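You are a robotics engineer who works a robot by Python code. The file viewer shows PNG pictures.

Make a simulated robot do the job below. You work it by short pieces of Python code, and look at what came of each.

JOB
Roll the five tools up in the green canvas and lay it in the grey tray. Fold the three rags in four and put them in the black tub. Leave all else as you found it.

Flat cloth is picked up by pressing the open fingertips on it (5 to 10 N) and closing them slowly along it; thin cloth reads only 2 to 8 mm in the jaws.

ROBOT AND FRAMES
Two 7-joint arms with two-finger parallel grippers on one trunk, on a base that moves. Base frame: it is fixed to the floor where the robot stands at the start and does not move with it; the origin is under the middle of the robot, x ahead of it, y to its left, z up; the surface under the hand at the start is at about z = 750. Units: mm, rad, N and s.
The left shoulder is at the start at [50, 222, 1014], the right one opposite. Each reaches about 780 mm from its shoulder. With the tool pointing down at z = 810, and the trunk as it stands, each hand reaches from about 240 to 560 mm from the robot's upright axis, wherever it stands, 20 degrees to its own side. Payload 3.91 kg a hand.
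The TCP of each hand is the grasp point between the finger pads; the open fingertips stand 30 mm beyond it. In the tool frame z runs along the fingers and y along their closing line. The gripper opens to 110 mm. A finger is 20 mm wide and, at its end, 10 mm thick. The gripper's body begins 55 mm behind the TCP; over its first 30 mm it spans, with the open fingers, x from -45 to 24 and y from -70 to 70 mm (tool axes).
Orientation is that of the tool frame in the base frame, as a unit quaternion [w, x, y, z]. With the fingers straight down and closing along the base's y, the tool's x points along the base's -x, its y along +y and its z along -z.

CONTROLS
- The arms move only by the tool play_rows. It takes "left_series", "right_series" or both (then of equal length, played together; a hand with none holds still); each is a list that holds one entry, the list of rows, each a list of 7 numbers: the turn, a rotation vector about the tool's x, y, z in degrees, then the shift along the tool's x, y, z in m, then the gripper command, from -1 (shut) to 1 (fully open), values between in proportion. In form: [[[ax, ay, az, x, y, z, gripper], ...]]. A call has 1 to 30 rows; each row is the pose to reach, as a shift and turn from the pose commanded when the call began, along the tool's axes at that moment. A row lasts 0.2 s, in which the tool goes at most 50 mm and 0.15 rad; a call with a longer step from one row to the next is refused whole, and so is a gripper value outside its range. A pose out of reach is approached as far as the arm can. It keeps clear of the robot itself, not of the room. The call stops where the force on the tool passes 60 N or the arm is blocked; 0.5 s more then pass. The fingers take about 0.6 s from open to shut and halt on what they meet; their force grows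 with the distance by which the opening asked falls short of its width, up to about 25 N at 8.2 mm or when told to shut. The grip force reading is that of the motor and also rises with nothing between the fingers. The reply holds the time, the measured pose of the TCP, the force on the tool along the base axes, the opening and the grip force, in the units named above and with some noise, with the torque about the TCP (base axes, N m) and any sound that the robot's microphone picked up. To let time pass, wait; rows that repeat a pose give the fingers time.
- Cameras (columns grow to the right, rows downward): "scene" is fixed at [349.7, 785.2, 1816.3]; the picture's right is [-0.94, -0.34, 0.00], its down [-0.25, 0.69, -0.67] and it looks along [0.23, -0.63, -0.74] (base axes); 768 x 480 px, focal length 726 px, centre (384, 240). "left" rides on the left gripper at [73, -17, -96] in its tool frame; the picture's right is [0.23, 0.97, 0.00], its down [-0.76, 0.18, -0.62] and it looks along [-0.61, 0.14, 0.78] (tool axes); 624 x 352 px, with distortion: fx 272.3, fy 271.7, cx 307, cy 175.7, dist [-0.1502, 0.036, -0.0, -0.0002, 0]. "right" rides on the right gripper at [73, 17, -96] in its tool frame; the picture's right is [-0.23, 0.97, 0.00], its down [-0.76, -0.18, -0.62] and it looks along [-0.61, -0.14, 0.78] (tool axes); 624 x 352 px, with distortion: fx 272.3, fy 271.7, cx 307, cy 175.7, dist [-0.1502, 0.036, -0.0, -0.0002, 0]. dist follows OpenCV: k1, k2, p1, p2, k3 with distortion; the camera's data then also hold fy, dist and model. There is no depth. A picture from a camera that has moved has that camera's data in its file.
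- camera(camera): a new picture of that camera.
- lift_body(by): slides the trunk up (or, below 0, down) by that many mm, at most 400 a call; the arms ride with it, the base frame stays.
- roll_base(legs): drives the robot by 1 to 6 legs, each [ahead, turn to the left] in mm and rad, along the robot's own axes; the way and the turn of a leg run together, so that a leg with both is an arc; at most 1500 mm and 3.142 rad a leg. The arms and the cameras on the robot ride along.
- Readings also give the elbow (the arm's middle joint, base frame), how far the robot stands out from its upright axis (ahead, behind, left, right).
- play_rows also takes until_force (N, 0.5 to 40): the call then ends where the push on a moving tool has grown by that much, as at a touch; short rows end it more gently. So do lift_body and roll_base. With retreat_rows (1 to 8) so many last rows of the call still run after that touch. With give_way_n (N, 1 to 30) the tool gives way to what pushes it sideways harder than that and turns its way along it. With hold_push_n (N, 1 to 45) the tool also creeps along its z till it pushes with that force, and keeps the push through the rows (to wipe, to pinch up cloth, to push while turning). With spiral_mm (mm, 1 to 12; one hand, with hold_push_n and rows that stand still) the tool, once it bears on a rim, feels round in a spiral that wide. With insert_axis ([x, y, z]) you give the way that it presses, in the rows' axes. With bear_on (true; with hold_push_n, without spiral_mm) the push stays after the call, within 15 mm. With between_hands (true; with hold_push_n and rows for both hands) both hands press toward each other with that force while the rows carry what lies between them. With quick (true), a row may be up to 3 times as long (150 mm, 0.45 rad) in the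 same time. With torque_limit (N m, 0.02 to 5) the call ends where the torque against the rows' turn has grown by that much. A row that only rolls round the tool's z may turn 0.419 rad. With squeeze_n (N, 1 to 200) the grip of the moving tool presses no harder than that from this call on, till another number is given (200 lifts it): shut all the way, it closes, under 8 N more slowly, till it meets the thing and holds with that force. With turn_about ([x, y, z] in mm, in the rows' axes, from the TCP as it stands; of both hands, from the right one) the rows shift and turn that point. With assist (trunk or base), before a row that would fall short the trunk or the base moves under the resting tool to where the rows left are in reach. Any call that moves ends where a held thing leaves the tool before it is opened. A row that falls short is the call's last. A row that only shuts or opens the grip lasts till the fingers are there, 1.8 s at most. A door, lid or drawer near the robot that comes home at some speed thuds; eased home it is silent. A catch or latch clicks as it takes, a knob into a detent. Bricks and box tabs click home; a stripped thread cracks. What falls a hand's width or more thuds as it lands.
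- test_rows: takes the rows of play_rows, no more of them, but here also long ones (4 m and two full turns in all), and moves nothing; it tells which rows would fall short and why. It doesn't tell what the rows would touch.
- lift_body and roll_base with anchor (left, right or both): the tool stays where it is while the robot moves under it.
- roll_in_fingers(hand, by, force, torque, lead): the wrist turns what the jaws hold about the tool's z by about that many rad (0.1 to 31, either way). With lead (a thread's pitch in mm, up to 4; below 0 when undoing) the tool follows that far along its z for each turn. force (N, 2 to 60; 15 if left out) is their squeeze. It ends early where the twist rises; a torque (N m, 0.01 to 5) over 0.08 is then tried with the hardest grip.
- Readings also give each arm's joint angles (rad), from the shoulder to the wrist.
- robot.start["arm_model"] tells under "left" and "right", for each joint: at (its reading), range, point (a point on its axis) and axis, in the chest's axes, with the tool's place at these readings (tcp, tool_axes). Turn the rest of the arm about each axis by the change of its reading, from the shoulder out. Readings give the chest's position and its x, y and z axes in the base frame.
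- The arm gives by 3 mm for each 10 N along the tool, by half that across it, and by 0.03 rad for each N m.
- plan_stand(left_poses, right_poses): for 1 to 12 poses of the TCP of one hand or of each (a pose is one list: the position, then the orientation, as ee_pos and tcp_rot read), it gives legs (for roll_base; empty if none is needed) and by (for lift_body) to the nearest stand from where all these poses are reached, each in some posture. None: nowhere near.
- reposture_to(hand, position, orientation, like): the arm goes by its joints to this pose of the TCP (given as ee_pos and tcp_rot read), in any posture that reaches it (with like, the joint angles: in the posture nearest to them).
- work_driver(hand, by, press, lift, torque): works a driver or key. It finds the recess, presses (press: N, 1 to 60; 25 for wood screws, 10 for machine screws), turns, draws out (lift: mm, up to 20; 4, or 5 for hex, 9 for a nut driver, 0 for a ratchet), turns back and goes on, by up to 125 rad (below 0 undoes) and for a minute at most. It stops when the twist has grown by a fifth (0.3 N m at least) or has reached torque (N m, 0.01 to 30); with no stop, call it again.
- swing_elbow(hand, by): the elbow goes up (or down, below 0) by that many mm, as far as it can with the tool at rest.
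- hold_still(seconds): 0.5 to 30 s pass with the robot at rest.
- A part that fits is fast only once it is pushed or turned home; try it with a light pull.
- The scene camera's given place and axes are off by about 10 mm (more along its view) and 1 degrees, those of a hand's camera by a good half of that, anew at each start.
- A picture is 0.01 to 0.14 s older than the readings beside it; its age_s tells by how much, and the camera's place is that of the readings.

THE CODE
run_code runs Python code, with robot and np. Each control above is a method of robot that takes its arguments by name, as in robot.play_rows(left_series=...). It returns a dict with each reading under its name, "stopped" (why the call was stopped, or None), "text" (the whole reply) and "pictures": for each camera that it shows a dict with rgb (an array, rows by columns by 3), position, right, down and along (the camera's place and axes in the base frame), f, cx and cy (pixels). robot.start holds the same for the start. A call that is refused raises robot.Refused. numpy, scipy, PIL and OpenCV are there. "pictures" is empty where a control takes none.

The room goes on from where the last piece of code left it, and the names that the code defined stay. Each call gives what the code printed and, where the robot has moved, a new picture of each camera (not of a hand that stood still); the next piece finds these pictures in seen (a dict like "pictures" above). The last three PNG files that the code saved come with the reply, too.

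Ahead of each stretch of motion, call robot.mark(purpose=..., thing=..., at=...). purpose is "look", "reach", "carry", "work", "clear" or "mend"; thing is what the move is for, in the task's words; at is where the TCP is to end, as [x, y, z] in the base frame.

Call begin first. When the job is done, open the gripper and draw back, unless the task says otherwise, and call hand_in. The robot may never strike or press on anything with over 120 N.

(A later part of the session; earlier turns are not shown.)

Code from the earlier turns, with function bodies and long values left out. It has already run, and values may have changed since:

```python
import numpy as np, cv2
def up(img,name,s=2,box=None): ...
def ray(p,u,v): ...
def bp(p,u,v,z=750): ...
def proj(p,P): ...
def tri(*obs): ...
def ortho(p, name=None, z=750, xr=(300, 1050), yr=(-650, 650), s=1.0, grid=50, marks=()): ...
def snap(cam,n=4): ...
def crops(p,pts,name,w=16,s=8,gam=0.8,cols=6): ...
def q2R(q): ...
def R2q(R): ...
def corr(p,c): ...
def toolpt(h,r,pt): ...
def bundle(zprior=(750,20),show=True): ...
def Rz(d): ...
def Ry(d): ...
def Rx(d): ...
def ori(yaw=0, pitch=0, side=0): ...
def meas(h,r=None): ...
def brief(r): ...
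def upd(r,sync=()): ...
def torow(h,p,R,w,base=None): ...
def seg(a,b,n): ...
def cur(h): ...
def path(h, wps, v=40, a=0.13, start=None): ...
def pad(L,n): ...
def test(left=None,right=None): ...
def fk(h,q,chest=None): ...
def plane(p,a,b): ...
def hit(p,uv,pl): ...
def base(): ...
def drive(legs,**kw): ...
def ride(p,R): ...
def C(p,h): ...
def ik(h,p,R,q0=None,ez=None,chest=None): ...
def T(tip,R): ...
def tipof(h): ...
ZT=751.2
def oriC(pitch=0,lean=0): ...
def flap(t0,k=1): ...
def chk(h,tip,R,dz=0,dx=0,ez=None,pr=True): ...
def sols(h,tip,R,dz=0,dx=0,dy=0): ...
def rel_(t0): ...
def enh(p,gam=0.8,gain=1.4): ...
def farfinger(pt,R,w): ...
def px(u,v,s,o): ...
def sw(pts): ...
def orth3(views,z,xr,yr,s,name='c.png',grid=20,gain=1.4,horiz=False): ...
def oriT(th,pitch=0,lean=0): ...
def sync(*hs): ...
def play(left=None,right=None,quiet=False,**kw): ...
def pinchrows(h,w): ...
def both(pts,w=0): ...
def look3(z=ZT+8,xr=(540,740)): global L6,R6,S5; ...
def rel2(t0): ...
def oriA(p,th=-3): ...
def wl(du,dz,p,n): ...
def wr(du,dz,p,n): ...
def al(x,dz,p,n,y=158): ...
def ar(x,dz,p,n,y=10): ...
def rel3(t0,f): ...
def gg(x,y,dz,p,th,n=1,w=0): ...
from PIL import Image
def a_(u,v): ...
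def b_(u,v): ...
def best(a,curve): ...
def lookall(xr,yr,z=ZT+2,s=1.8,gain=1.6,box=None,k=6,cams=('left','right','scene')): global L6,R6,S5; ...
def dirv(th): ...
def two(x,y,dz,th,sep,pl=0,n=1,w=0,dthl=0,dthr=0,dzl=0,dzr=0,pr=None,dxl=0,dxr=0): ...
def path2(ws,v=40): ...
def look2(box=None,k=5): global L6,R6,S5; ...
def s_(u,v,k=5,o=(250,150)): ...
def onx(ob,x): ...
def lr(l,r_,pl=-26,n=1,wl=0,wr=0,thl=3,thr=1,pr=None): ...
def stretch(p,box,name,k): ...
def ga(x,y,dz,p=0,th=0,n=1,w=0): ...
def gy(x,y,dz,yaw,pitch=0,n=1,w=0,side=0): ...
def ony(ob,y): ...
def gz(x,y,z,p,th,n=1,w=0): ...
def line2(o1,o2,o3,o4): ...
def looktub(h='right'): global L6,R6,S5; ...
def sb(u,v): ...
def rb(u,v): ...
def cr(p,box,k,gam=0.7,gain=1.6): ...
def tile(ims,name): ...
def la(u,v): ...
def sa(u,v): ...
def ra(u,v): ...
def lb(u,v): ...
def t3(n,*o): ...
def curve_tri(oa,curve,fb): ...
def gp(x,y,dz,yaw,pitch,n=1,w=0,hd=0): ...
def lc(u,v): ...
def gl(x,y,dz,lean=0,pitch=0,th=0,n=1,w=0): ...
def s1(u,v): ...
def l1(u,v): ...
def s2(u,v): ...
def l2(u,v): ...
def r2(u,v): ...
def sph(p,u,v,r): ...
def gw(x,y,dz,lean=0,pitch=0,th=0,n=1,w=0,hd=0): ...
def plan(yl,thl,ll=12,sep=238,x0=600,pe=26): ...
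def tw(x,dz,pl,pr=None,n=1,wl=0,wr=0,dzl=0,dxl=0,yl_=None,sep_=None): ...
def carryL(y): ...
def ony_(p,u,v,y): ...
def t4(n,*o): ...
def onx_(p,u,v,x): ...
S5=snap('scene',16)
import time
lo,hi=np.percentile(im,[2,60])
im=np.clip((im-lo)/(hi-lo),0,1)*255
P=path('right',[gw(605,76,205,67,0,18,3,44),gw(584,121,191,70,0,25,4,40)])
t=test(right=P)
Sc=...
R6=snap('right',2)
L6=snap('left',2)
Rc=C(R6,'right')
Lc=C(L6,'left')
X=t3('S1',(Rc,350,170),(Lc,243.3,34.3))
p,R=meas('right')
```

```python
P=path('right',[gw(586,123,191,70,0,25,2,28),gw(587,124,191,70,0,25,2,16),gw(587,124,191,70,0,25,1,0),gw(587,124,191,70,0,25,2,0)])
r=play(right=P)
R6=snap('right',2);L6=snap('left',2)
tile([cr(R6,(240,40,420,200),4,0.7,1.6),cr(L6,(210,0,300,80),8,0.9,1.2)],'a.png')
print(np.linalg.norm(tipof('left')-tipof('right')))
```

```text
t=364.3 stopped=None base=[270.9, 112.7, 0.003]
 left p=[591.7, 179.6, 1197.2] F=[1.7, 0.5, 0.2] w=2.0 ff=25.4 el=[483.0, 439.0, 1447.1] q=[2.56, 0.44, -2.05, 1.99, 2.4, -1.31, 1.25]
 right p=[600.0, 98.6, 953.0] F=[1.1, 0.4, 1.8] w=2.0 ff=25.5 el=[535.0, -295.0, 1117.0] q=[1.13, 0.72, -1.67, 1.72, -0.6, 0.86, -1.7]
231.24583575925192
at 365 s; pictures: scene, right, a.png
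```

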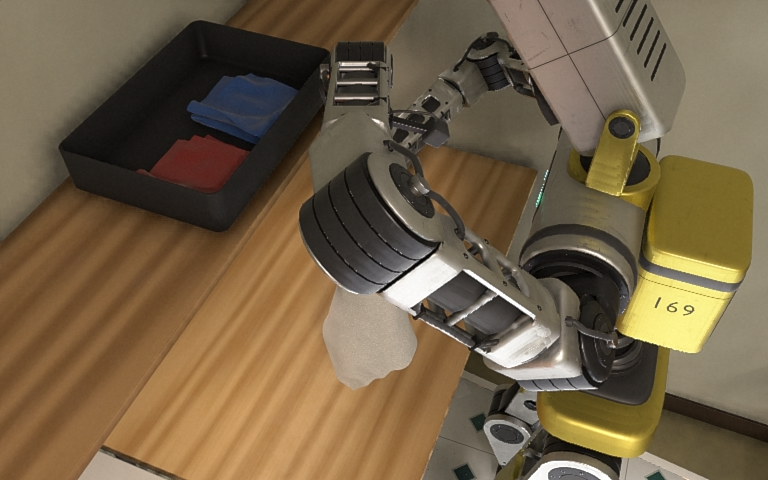

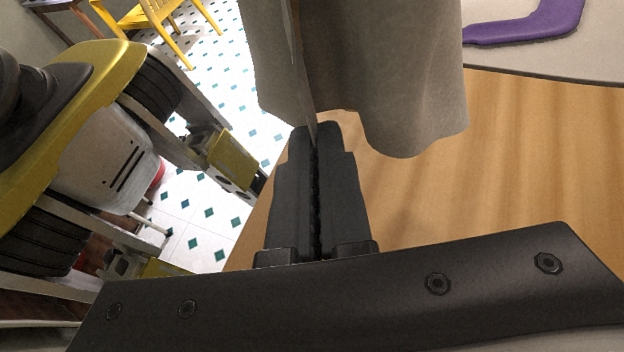

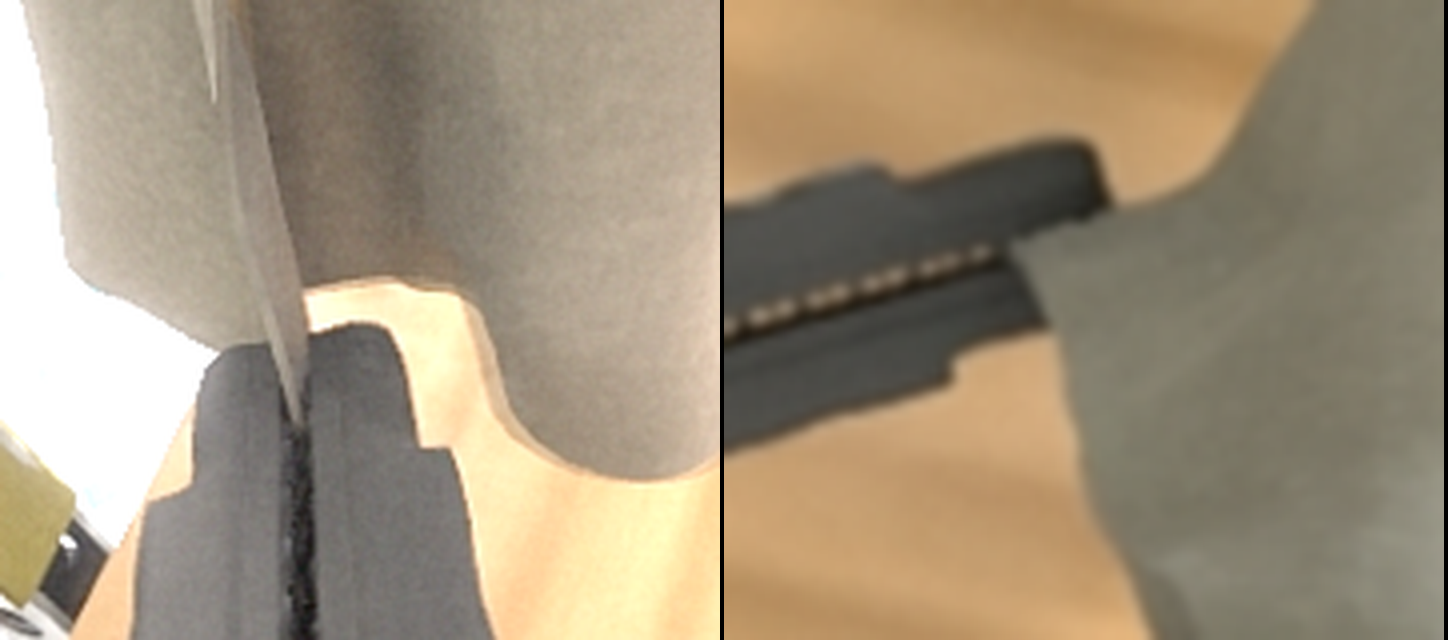

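```python
sep=228
def sp(yl,thl,x0=605): return [(gw(593,178,412,0,0,112),gw(596,85,235,55,0,16)),(gw(598,(178+yl)/2,385,3,0,(thl+112)/2+4),gw(602,yl-170,290,30,0,6)),(gw(x0,yl,320,8,3,thl),gw(x0,yl-sep,320,2,3))]
for yl,thl in ((175,165),(175,155),(220,165)):
    W=sp(yl,thl);P=path2(W);print(yl,thl,len(P['left']));test(**P)
    F=[(gw(580,yl,275,8,3,thl),gw(580,yl-sep,275,0,3)),(gw(750,yl,125,8,29,thl-5),gw(750,yl-sep,125,0,29)),(gw(630,yl,10,6,26,thl-15),gw(630,yl-sep,10,0,20)),(gw(590,yl,25,6,28,thl-15),gw(590,yl-sep,25,0,18))]
    print(' fwd',end=' ');test(**path2(W+F))
    B=[(gw(628,yl,270,8,0,thl),gw(628,yl-sep,270,0,0)),(gw(490,yl,125,8,-24,thl+5),gw(490,yl-sep,125,0,-24)),(gw(615,yl,10,6,-26,thl+5),gw(615,yl-sep,10,0,-26)),(gw(655,yl,30,6,-34,thl+5),gw(655,yl-sep,30,0,-34))]
    print(' back',end=' ');test(**path2(W+B))
```

```text
175 165 12
every row is in reach
 fwd every row is in reach
 back every row is in reach
175 155 11
every row is in reach
 fwd every row is in reach
 back every row is in reach
220 165 12
every row is in reach
 fwd every row is in reach
 back every row is in reach
at 365 s; pictures: scene
```

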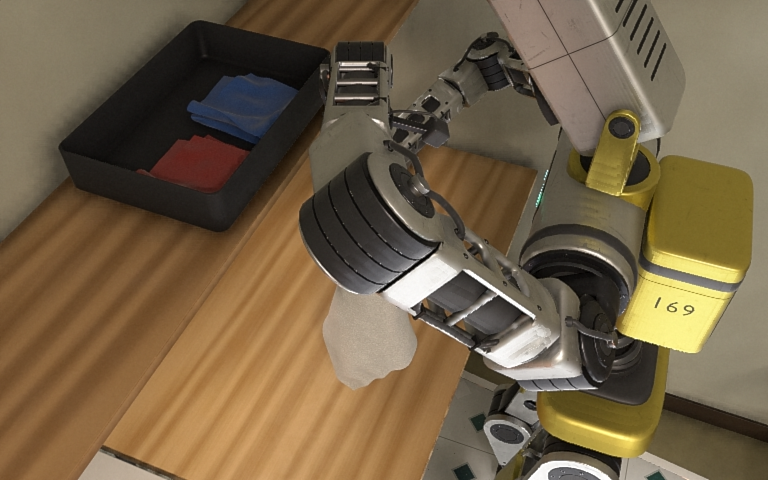

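```python
yl=195;thl=168
P=path2(sp(yl,thl),v=30);t=test(**P)
if 'every row' in t['text']:
    robot.mark(purpose='work',thing='white rag',at=[603,yl+4,ZT+350])
    r=play(**P)
```

```text
every row is in reach
resync right [ 1.8 -0.4  0.5]
t=368.1 stopped=None base=[270.9, 112.7, 0.003]
 left p=[604.6, 199.7, 1101.4] F=[-0.6, 0.4, 2.0] w=2.0 ff=25.8 el=[501.0, 465.0, 1417.0] q=[2.45, 0.52, -2.26, 2.18, 2.17, -0.94, 2.59]
 right p=[605.2, -34.4, 1101.6] F=[1.4, 1.8, 1.4] w=2.0 ff=25.1 el=[502.0, -304.0, 1364.0] q=[2.28, 0.75, -2.08, 2.24, -1.2, 1.24, -0.27]
at 368 s; pictures: scene, right, left
```

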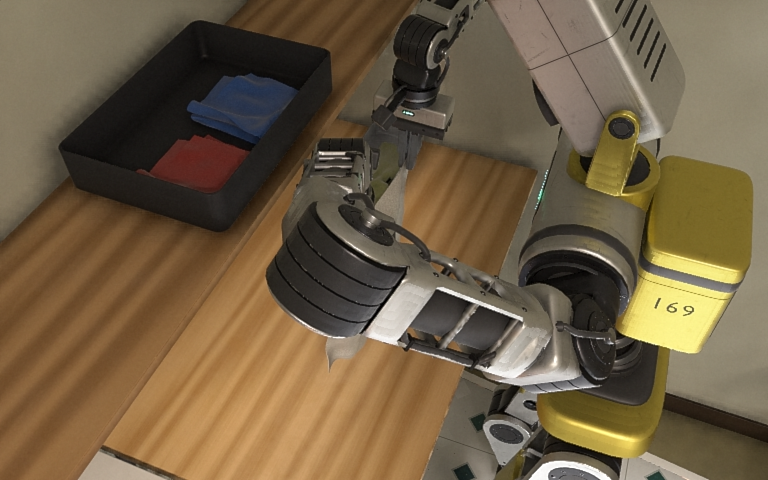

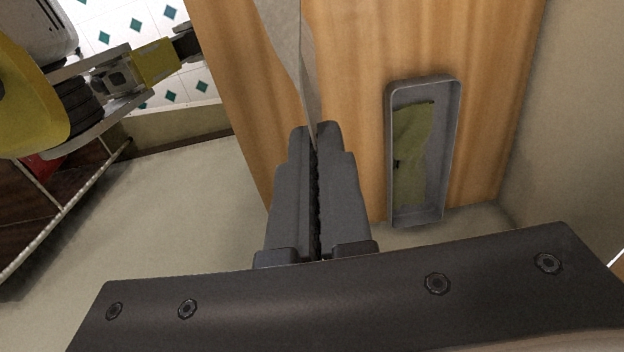

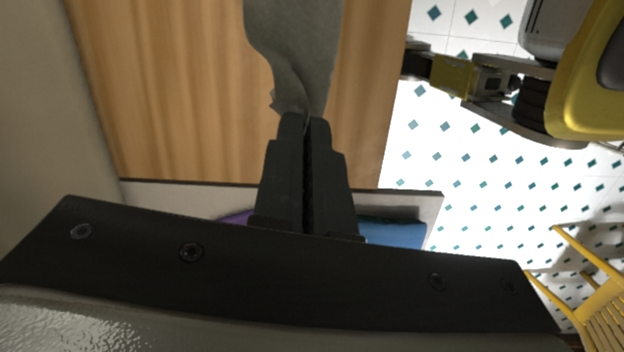

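```python
time.sleep(1.5)
look2((300,110,470,420),4)
Rc=C(R6,'right');Lc=C(L6,'left');Sc=C(S5,'scene')
tile([cr(R6,(220,0,400,160),3.5,0.7,1.5),cr(L6,(210,0,390,160),3.5,0.7,1.5)],'a.png')
print(tipof('left')-[0,0,ZT],tipof('right')-[0,0,ZT])
```

```text
[605.31802399 195.66183595 320.48169465] [606.76575443 -33.42054155 320.45690273]
at 370 s; pictures: b.png, c.png, a.png
```

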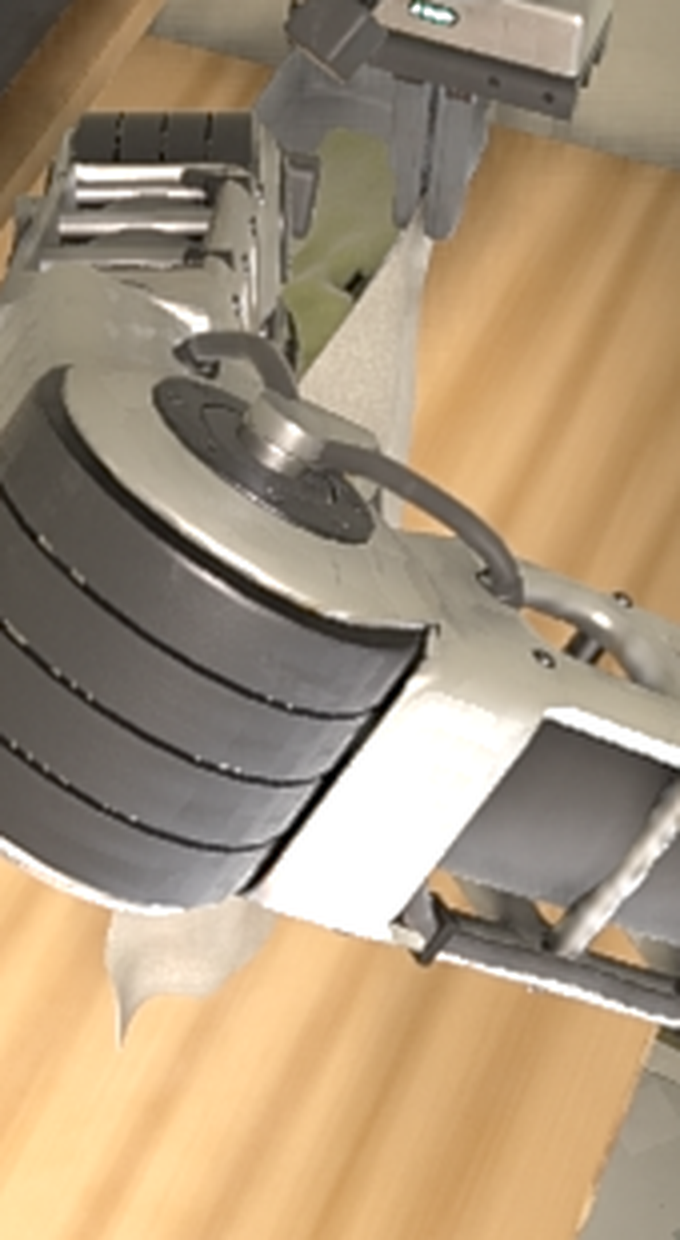

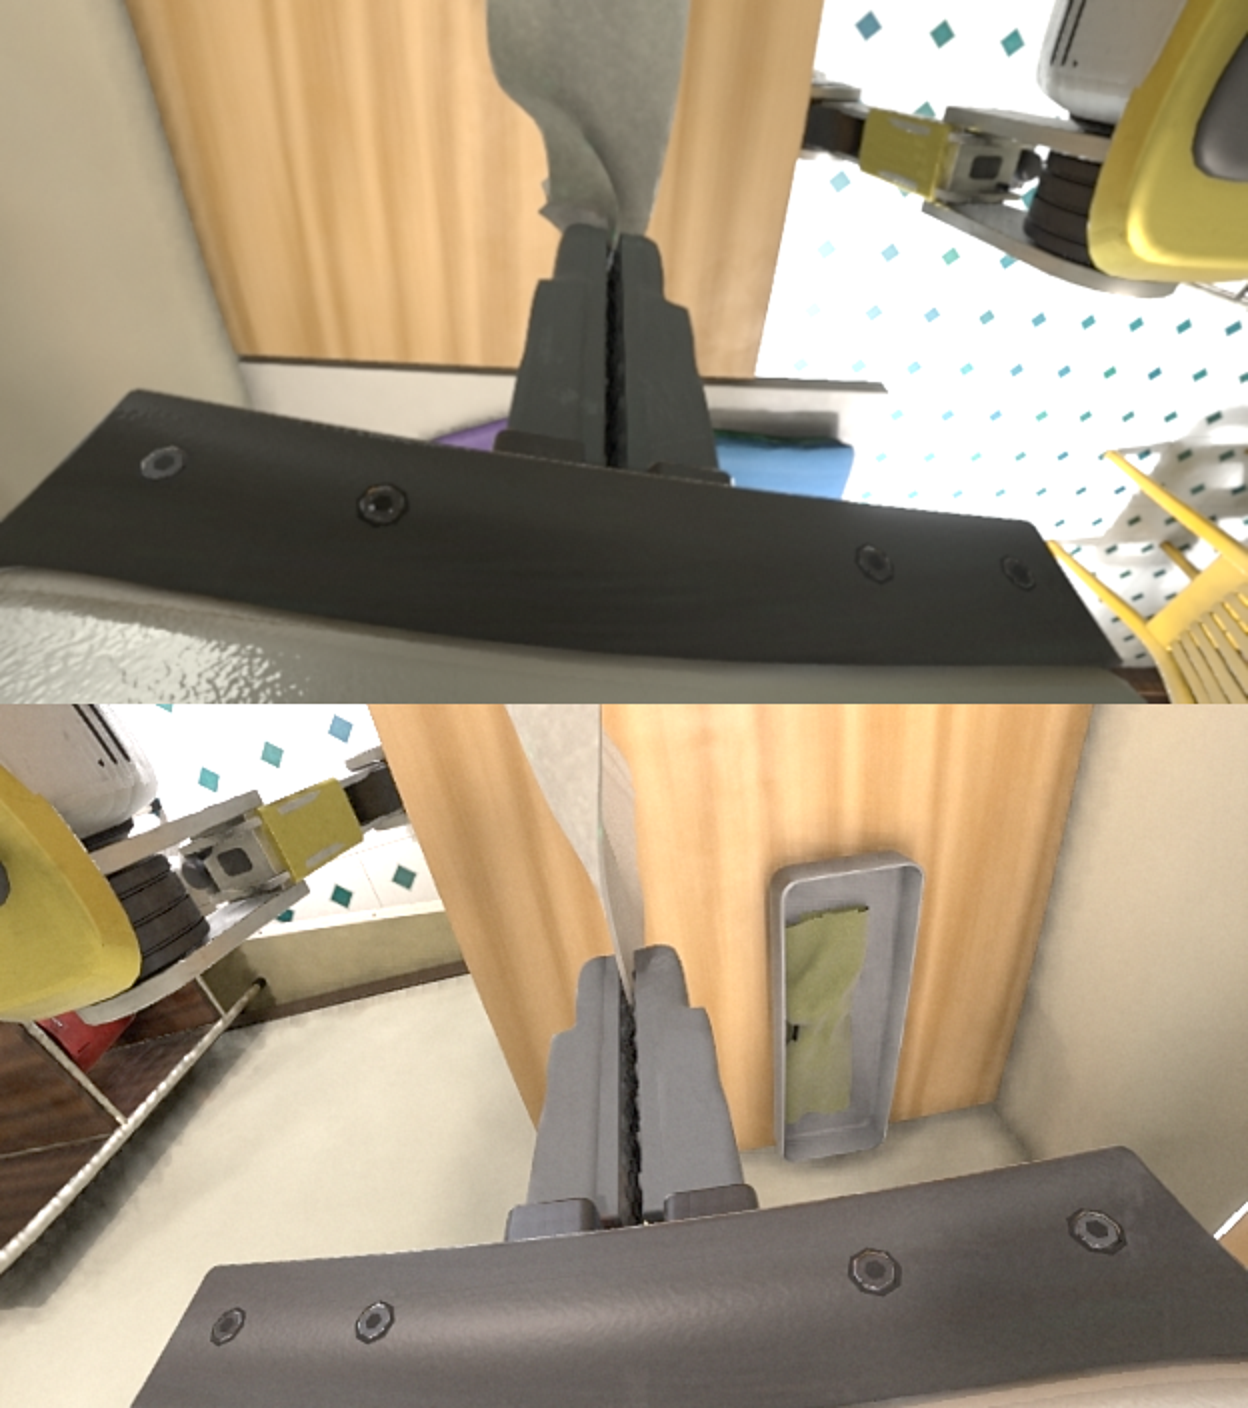

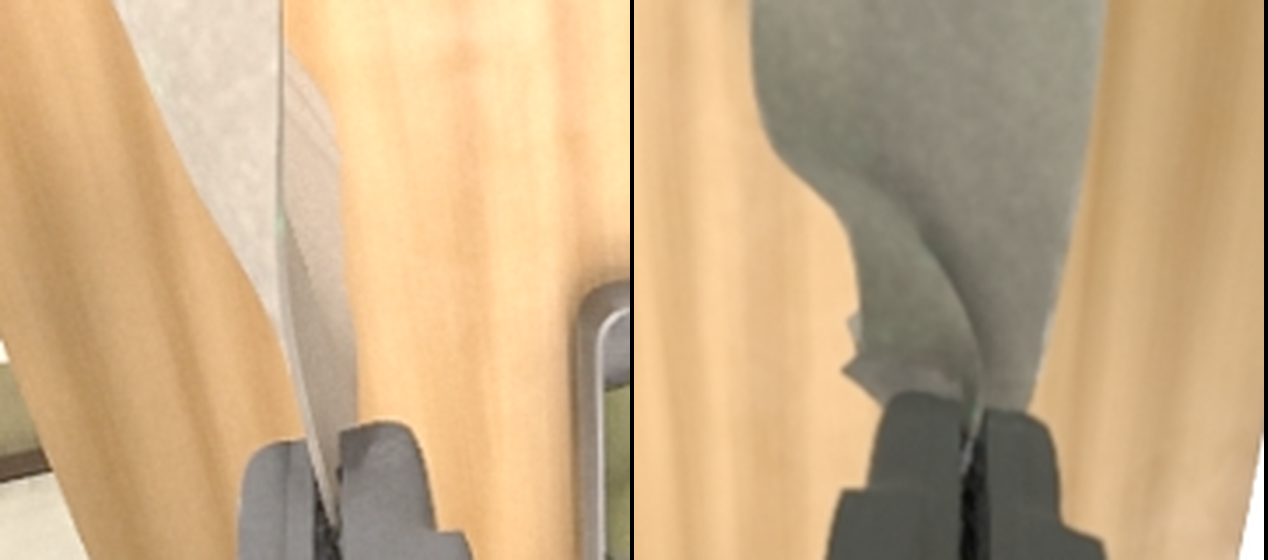

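```python
t3('S2',(Sc,330.2,372),(Lc,270.5,91))
for n,(u,v) in dict(a=(326.5,347),b=(336,359),c=(351,359),d=(368,341)).items(): print(n,[ (bp(Sc,u,v,ZT+z)-[0,0,ZT]).round(0).tolist() for z in (60,80,100,120)])
for n,(u,v) in dict(rb=(317,45),rb2=(303,15)).items(): print(n,[ (bp(Rc,u,v,ZT+z)-[0,0,ZT]).round(0).tolist() for z in (50,70,100,200,280)])
for n,(u,v) in dict(hem=(244,25),A=(270,105),belly=(344,10)).items(): print(n,[ (bp(Lc,u,v,ZT+z)-[0,0,ZT]).round(0).tolist() for z in (310,290,260,200)])
```

```text
S2 [646.6 228.9  88. ] [8.8 8.8]
a [[671.0, 169.0, 60.0], [664.0, 182.0, 80.0], [658.0, 194.0, 100.0], [651.0, 206.0, 120.0]]
b [[647.0, 186.0, 60.0], [641.0, 198.0, 80.0], [635.0, 210.0, 100.0], [629.0, 222.0, 120.0]]
c [[623.0, 177.0, 60.0], [618.0, 190.0, 80.0], [612.0, 202.0, 100.0], [607.0, 214.0, 120.0]]
d [[610.0, 134.0, 60.0], [605.0, 147.0, 80.0], [599.0, 160.0, 100.0], [594.0, 173.0, 120.0]]
rb [[626.0, -41.0, 50.0], [625.0, -37.0, 70.0], [624.0, -32.0, 100.0], [620.0, -13.0, 200.0], [618.0, 3.0, 280.0]]
rb2 [[617.0, 0.0, 50.0], [617.0, 2.0, 70.0], [616.0, 5.0, 100.0], [615.0, 13.0, 200.0], [614.0, 20.0, 280.0]]
hem [[634.0, 146.0, 310.0], [638.0, 146.0, 290.0], [645.0, 147.0, 260.0], [659.0, 147.0, 200.0]]
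A [[623.0, 185.0, 310.0], [626.0, 191.0, 290.0], [631.0, 200.0, 260.0], [640.0, 217.0, 200.0]]
belly [[587.0, 139.0, 310.0], [585.0, 139.0, 290.0], [582.0, 137.0, 260.0], [576.0, 135.0, 200.0]]
at 370 s; pictures: none, as the robot has not moved
```

```python
def tw(x,dz,p,n,th_=165,yl_=201,yr_=-40,dzl=-25): return (gw(x,yl_,dz+dzl,8,p,th_,n),gw(x,yr_,dz,0,p,0,n))
W=[tw(578,278,3,3,166),tw(630,240,9,4,164),tw(690,188,22,4,160),tw(727,152,29,3,158)]
P=path2(W,v=25);t=test(**P)
if 'every row' in t['text']:
    robot.mark(purpose='work',thing='white rag',at=[712,205,ZT+153])
    r=play(**P)
```

```text
every row is in reach
t=373.7 stopped=None base=[270.9, 112.7, 0.003]
 left p=[716.1, 205.4, 905.6] F=[2.0, -4.4, 3.5] w=2.0 ff=25.2 el=[583.0, 473.0, 1223.0] q=[1.61, 0.56, -2.15, 1.96, 0.82, -0.92, 2.91]
 right p=[711.9, -39.8, 929.3] F=[0.4, 2.7, 0.7] w=2.0 ff=24.7 el=[569.0, -280.0, 1247.0] q=[1.71, 0.64, -2.21, 2.07, -2.33, 1.04, 0.18]
at 374 s; pictures: scene, right, left
```

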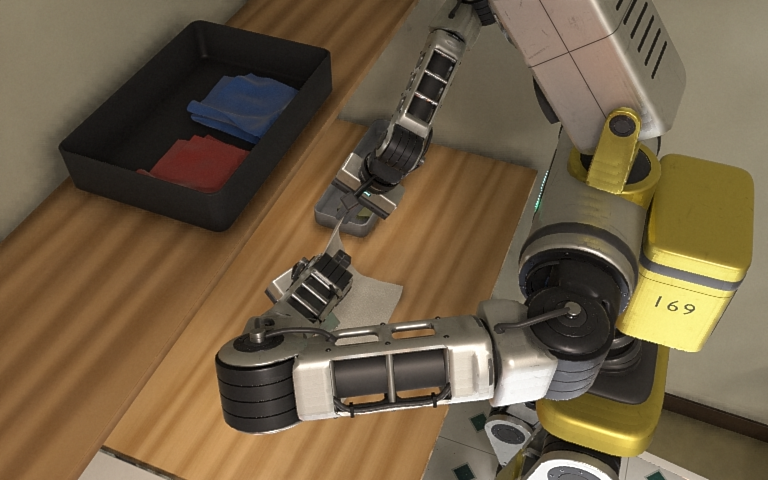

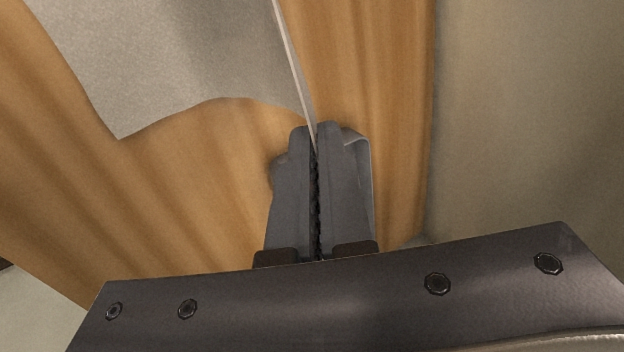

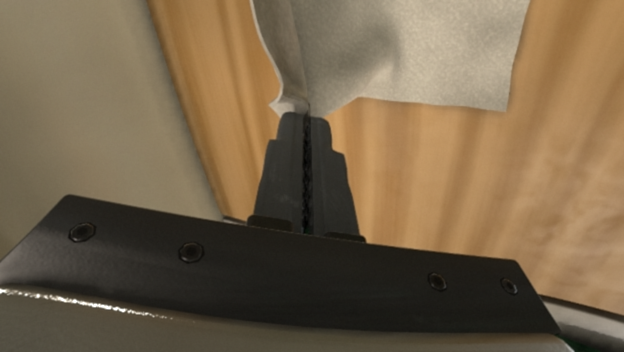

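```python
lookall((540,820),(-120,280),s=1.8,gain=1.25)
```

```text
scene crop (220, 230, 448, 445) 5.2631578947368425
at 374 s; pictures: a.png, b.png, c.png
```

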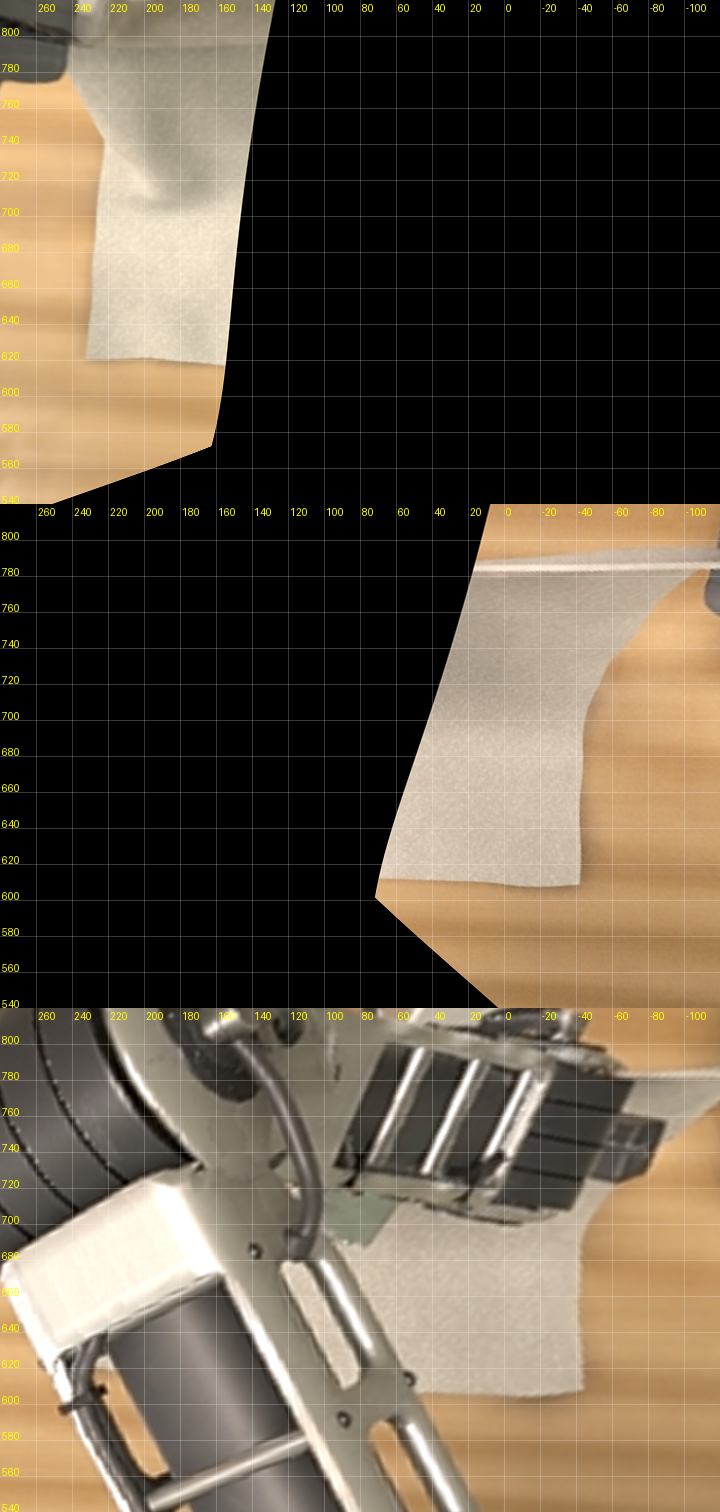

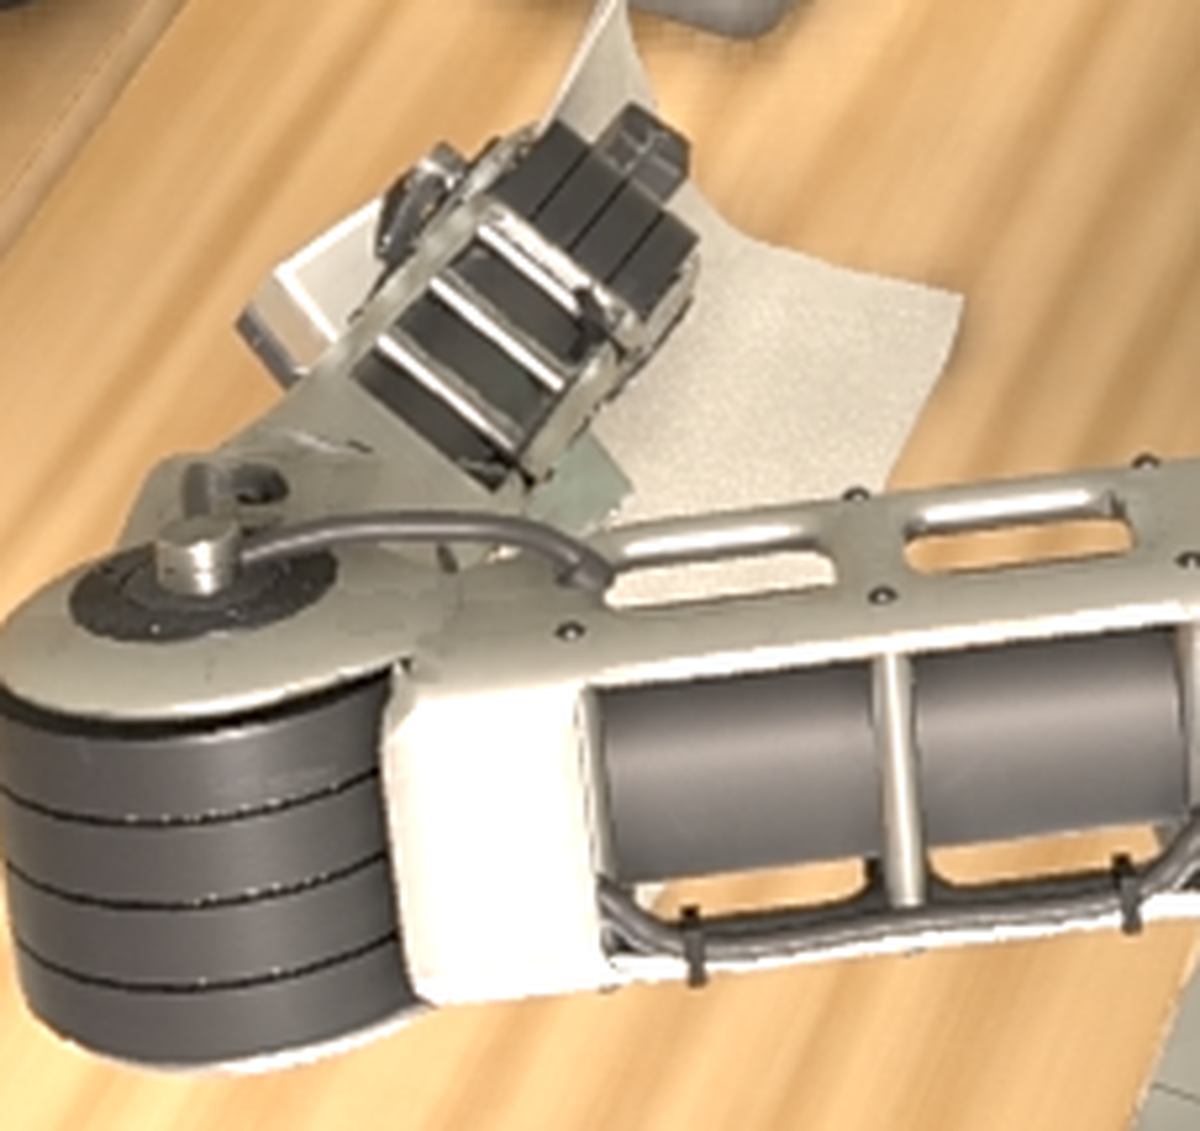

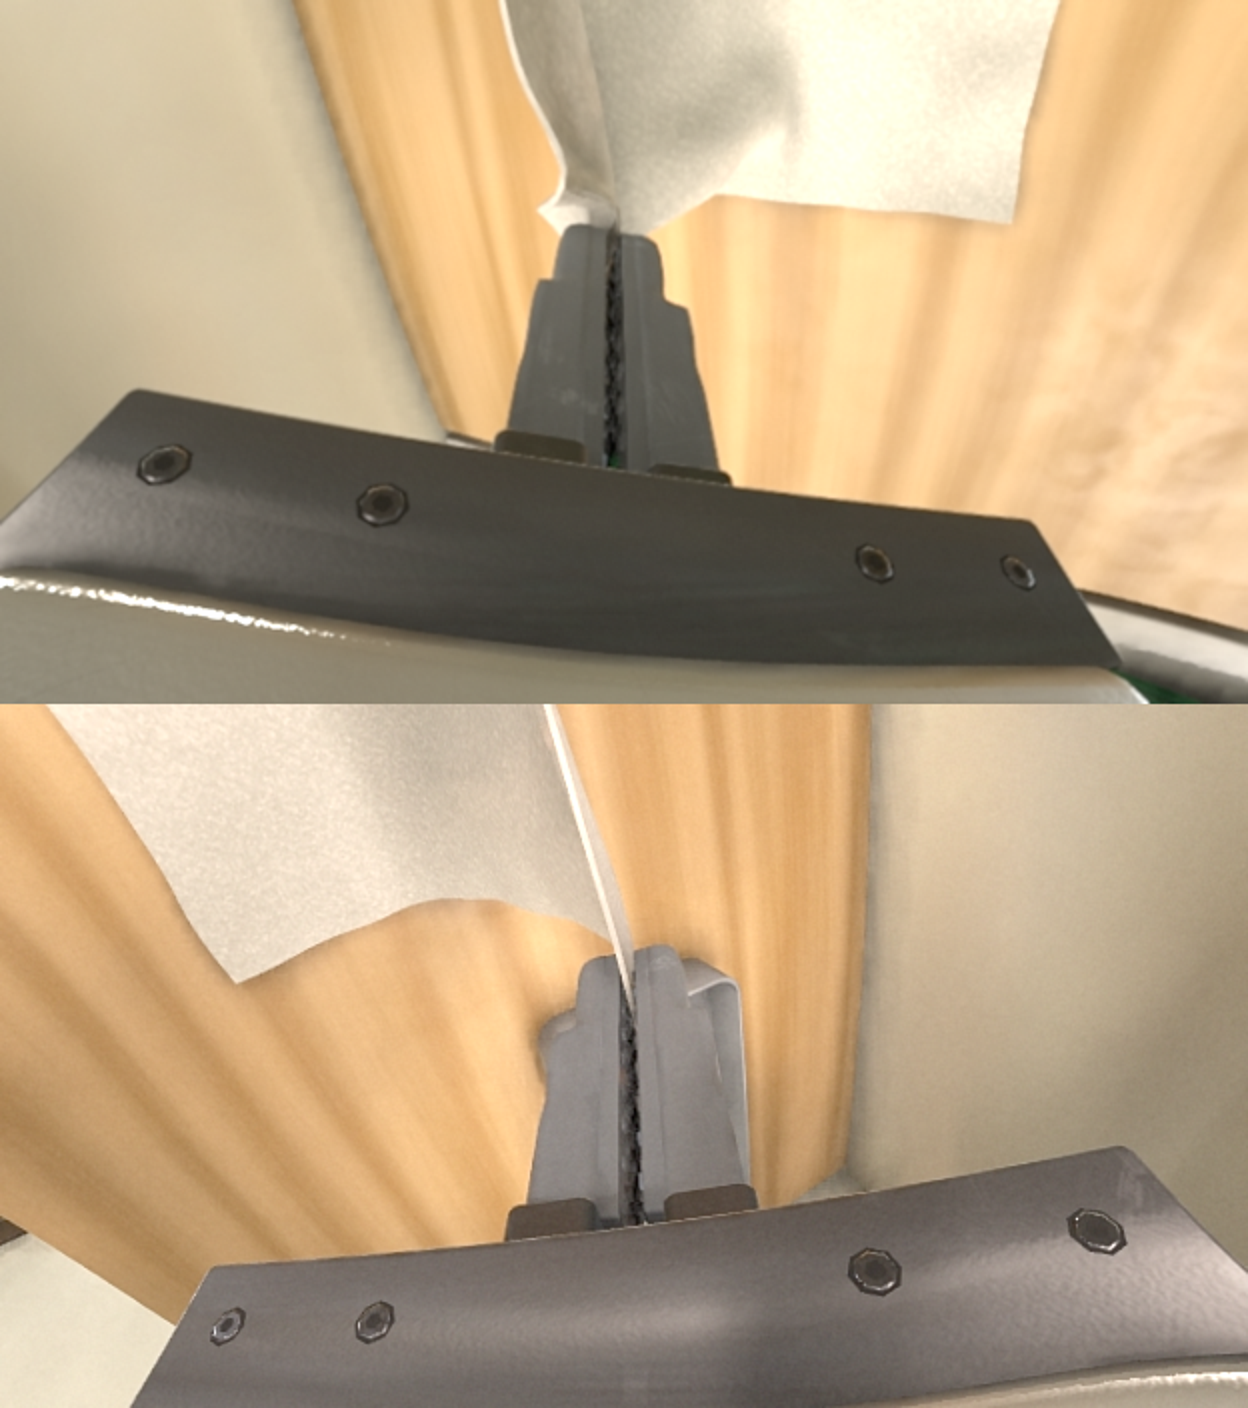

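```python
W=[(gw(762,200,94,6,29,157,3),gw(748,-39,122,0,29,-2,3)),
   (gw(713,203,62,6,27,155,4),gw(690,-36,74,0,24,-4,4)),
   (gw(657,206,14,6,24,153,5),gw(621,-33,11,0,19,-5,5))]
P=path2(W,v=25);t=test(**P)
if 'every row' in t['text']:
    robot.mark(purpose='work',thing='white rag',at=[645,209,ZT+41])
    r=play(**P)
    lookall((560,820),(-100,280),s=1.8,gain=1.25)
```

```text
every row is in reach
resync left [2.1 1.  1.7]
t=376.9 stopped=None base=[270.9, 112.7, 0.003]
 left p=[648.3, 209.8, 794.7] F=[0.9, -2.5, 3.3] w=2.2 ff=25.2 el=[533.0, 490.0, 1084.0] q=[1.02, 0.63, -1.84, 1.9, 0.5, -1.09, 2.71]
 right p=[610.6, -32.5, 791.2] F=[2.3, 1.5, 5.2] w=2.0 ff=24.8 el=[562.9, -269.0, 1137.0] q=[1.28, 0.6, -2.22, 2.01, -2.61, 1.07, 0.41]
scene crop (220, 237, 435, 441) 5.5813953488372094
at 377 s; pictures: scene, right, left, a.png, b.png, c.png
```

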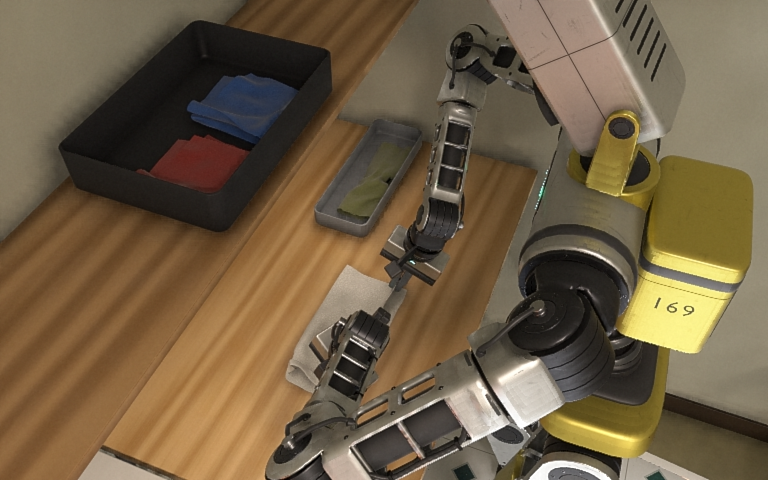

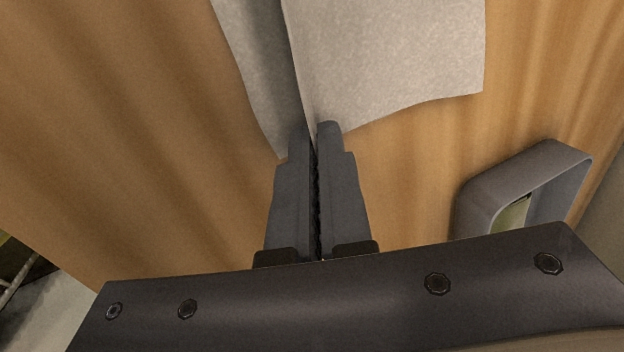

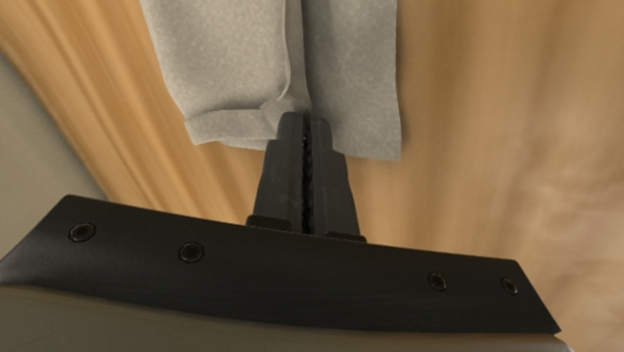

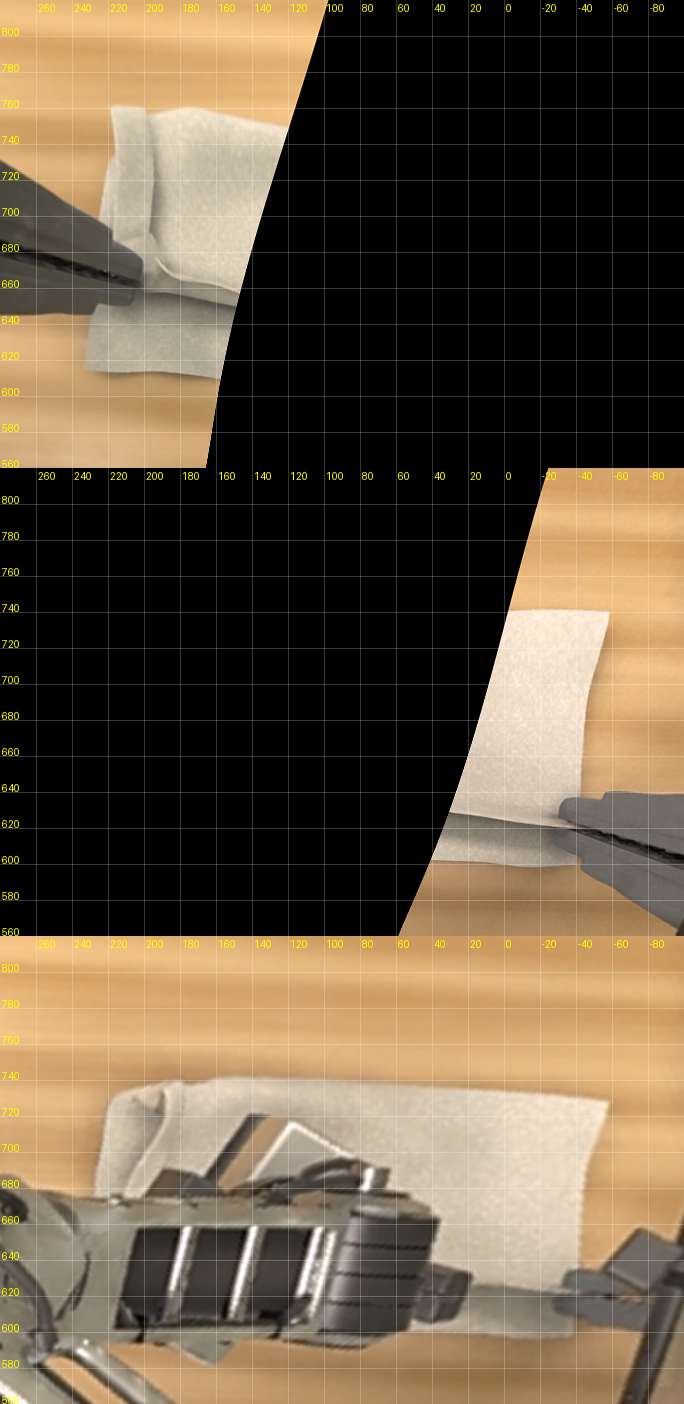

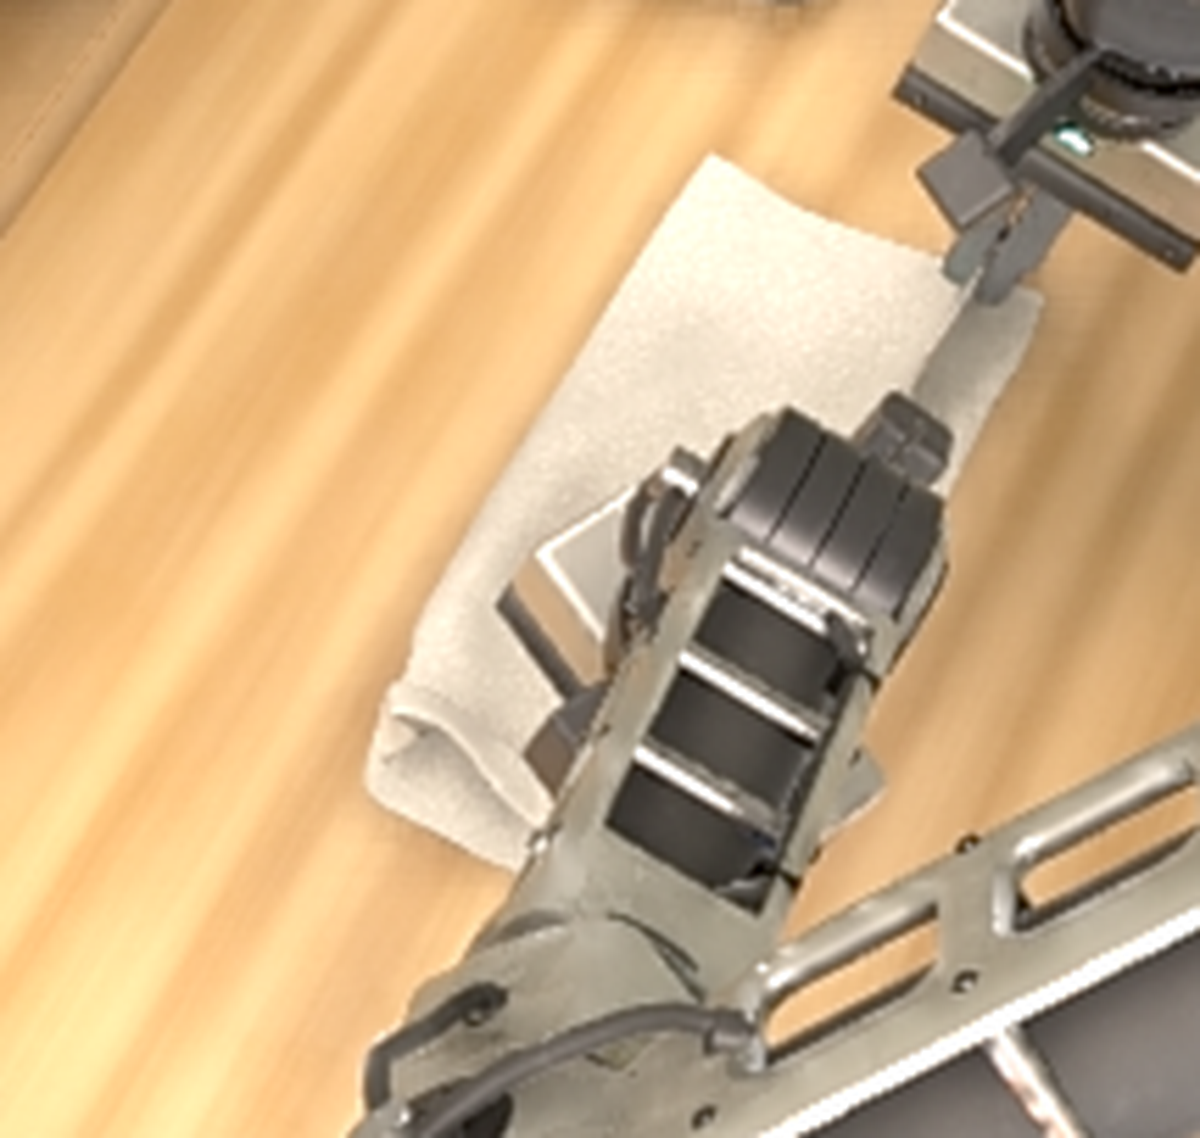

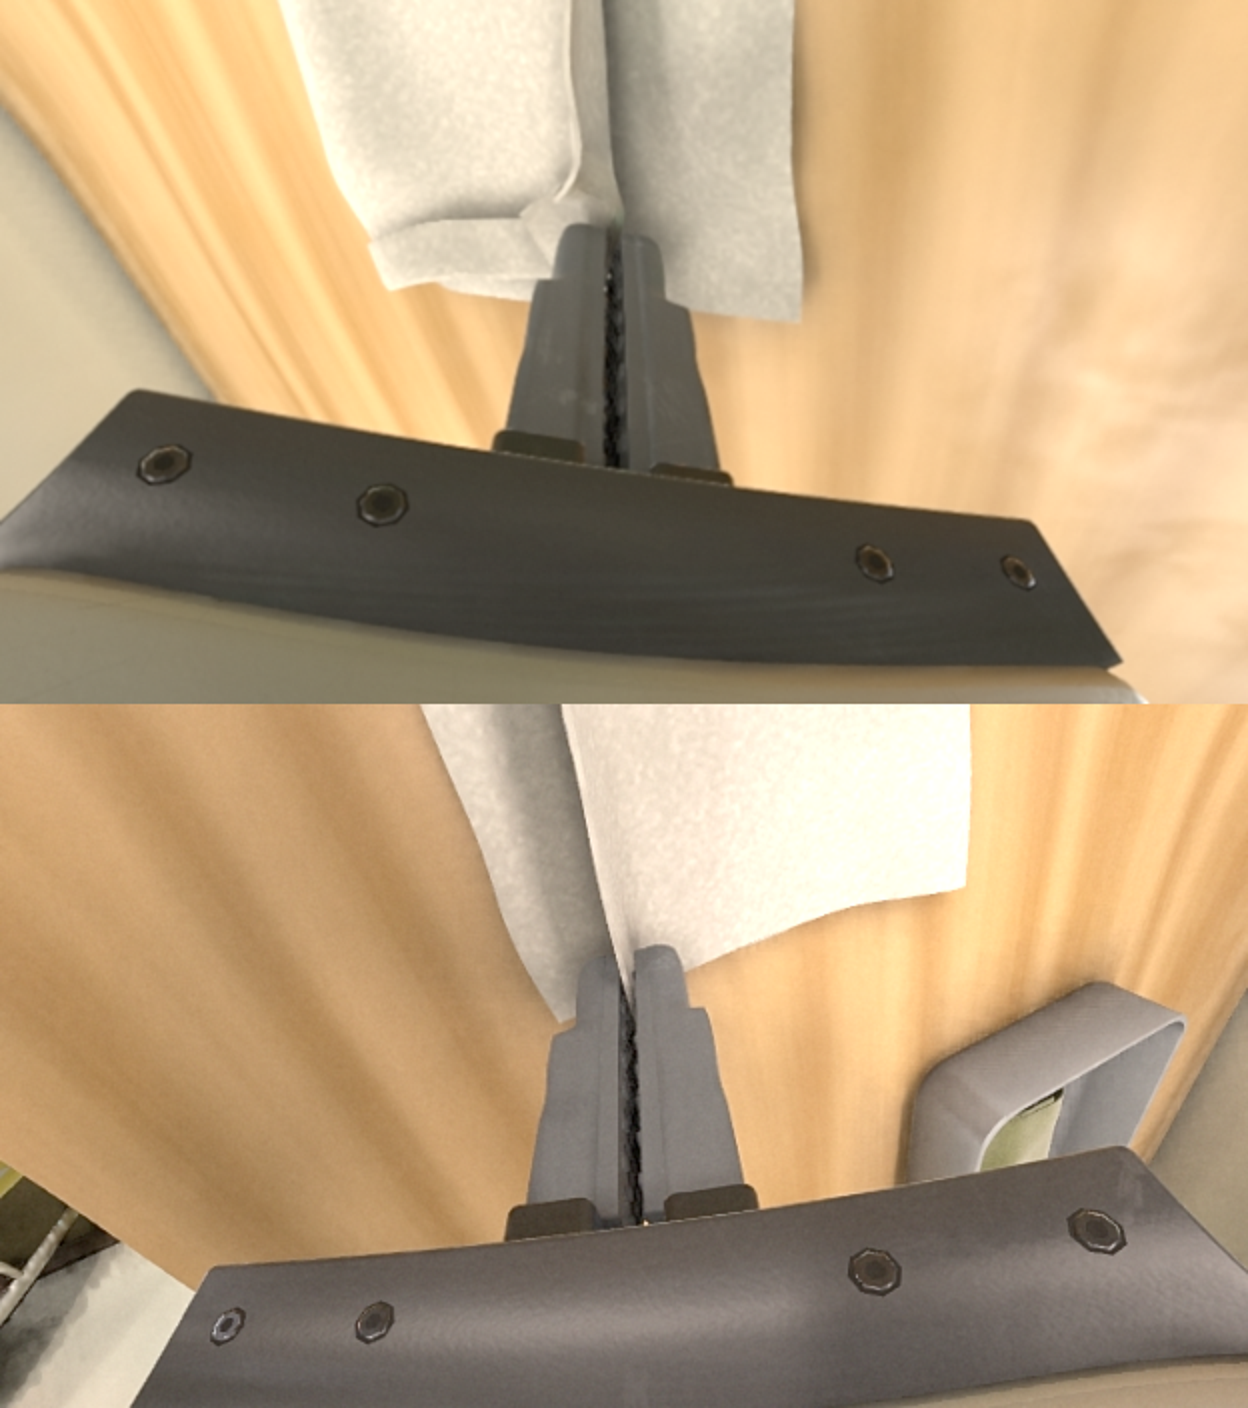

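```python
W=[(gw(650,208,13,6,24,153,2,0),gw(613,-33,10,0,19,-5,2,0)),
   (gw(649,208,12,6,24,153,2,17),gw(612,-33,10,0,19,-5,2,15)),
   (gw(628,222,12,6,24,150,3,17),gw(596,-34,14,0,19,-5,3,15)),
   (gw(603,242,19,6,22,146,3,17),gw(582,-34,32,0,15,0,3,20)),
   (gw(615,262,85,4,10,122,3,40),gw(600,-25,90,0,8,22,3,45))]
P=path2(W,v=30);t=test(**P)
if 'every row' in t['text']:
    robot.mark(purpose='clear',thing='white rag',at=[610,262,ZT+114])
    r=play(**P)
    lookall((560,820),(-100,280),s=1.8,gain=1.25)
```

```text
every row is in reach
t=381.1 stopped=None base=[270.9, 112.7, 0.003]
 left p=[611.4, 262.3, 865.3] F=[1.4, -0.9, 0.6] w=40.0 ff=0.1 el=[531.0, 532.0, 1156.0] q=[1.3, 0.81, -1.9, 2.12, 1.01, -1.19, 2.01]
 right p=[594.9, -24.2, 871.5] F=[0.8, 0.5, 2.0] w=45.2 ff=0.0 el=[574.0, -273.0, 1207.0] q=[1.56, 0.61, -2.2, 2.17, -2.13, 1.08, -0.21]
scene crop (220, 237, 435, 441) 5.5813953488372094
at 381 s; pictures: scene, right, left, a.png, b.png, c.png
```

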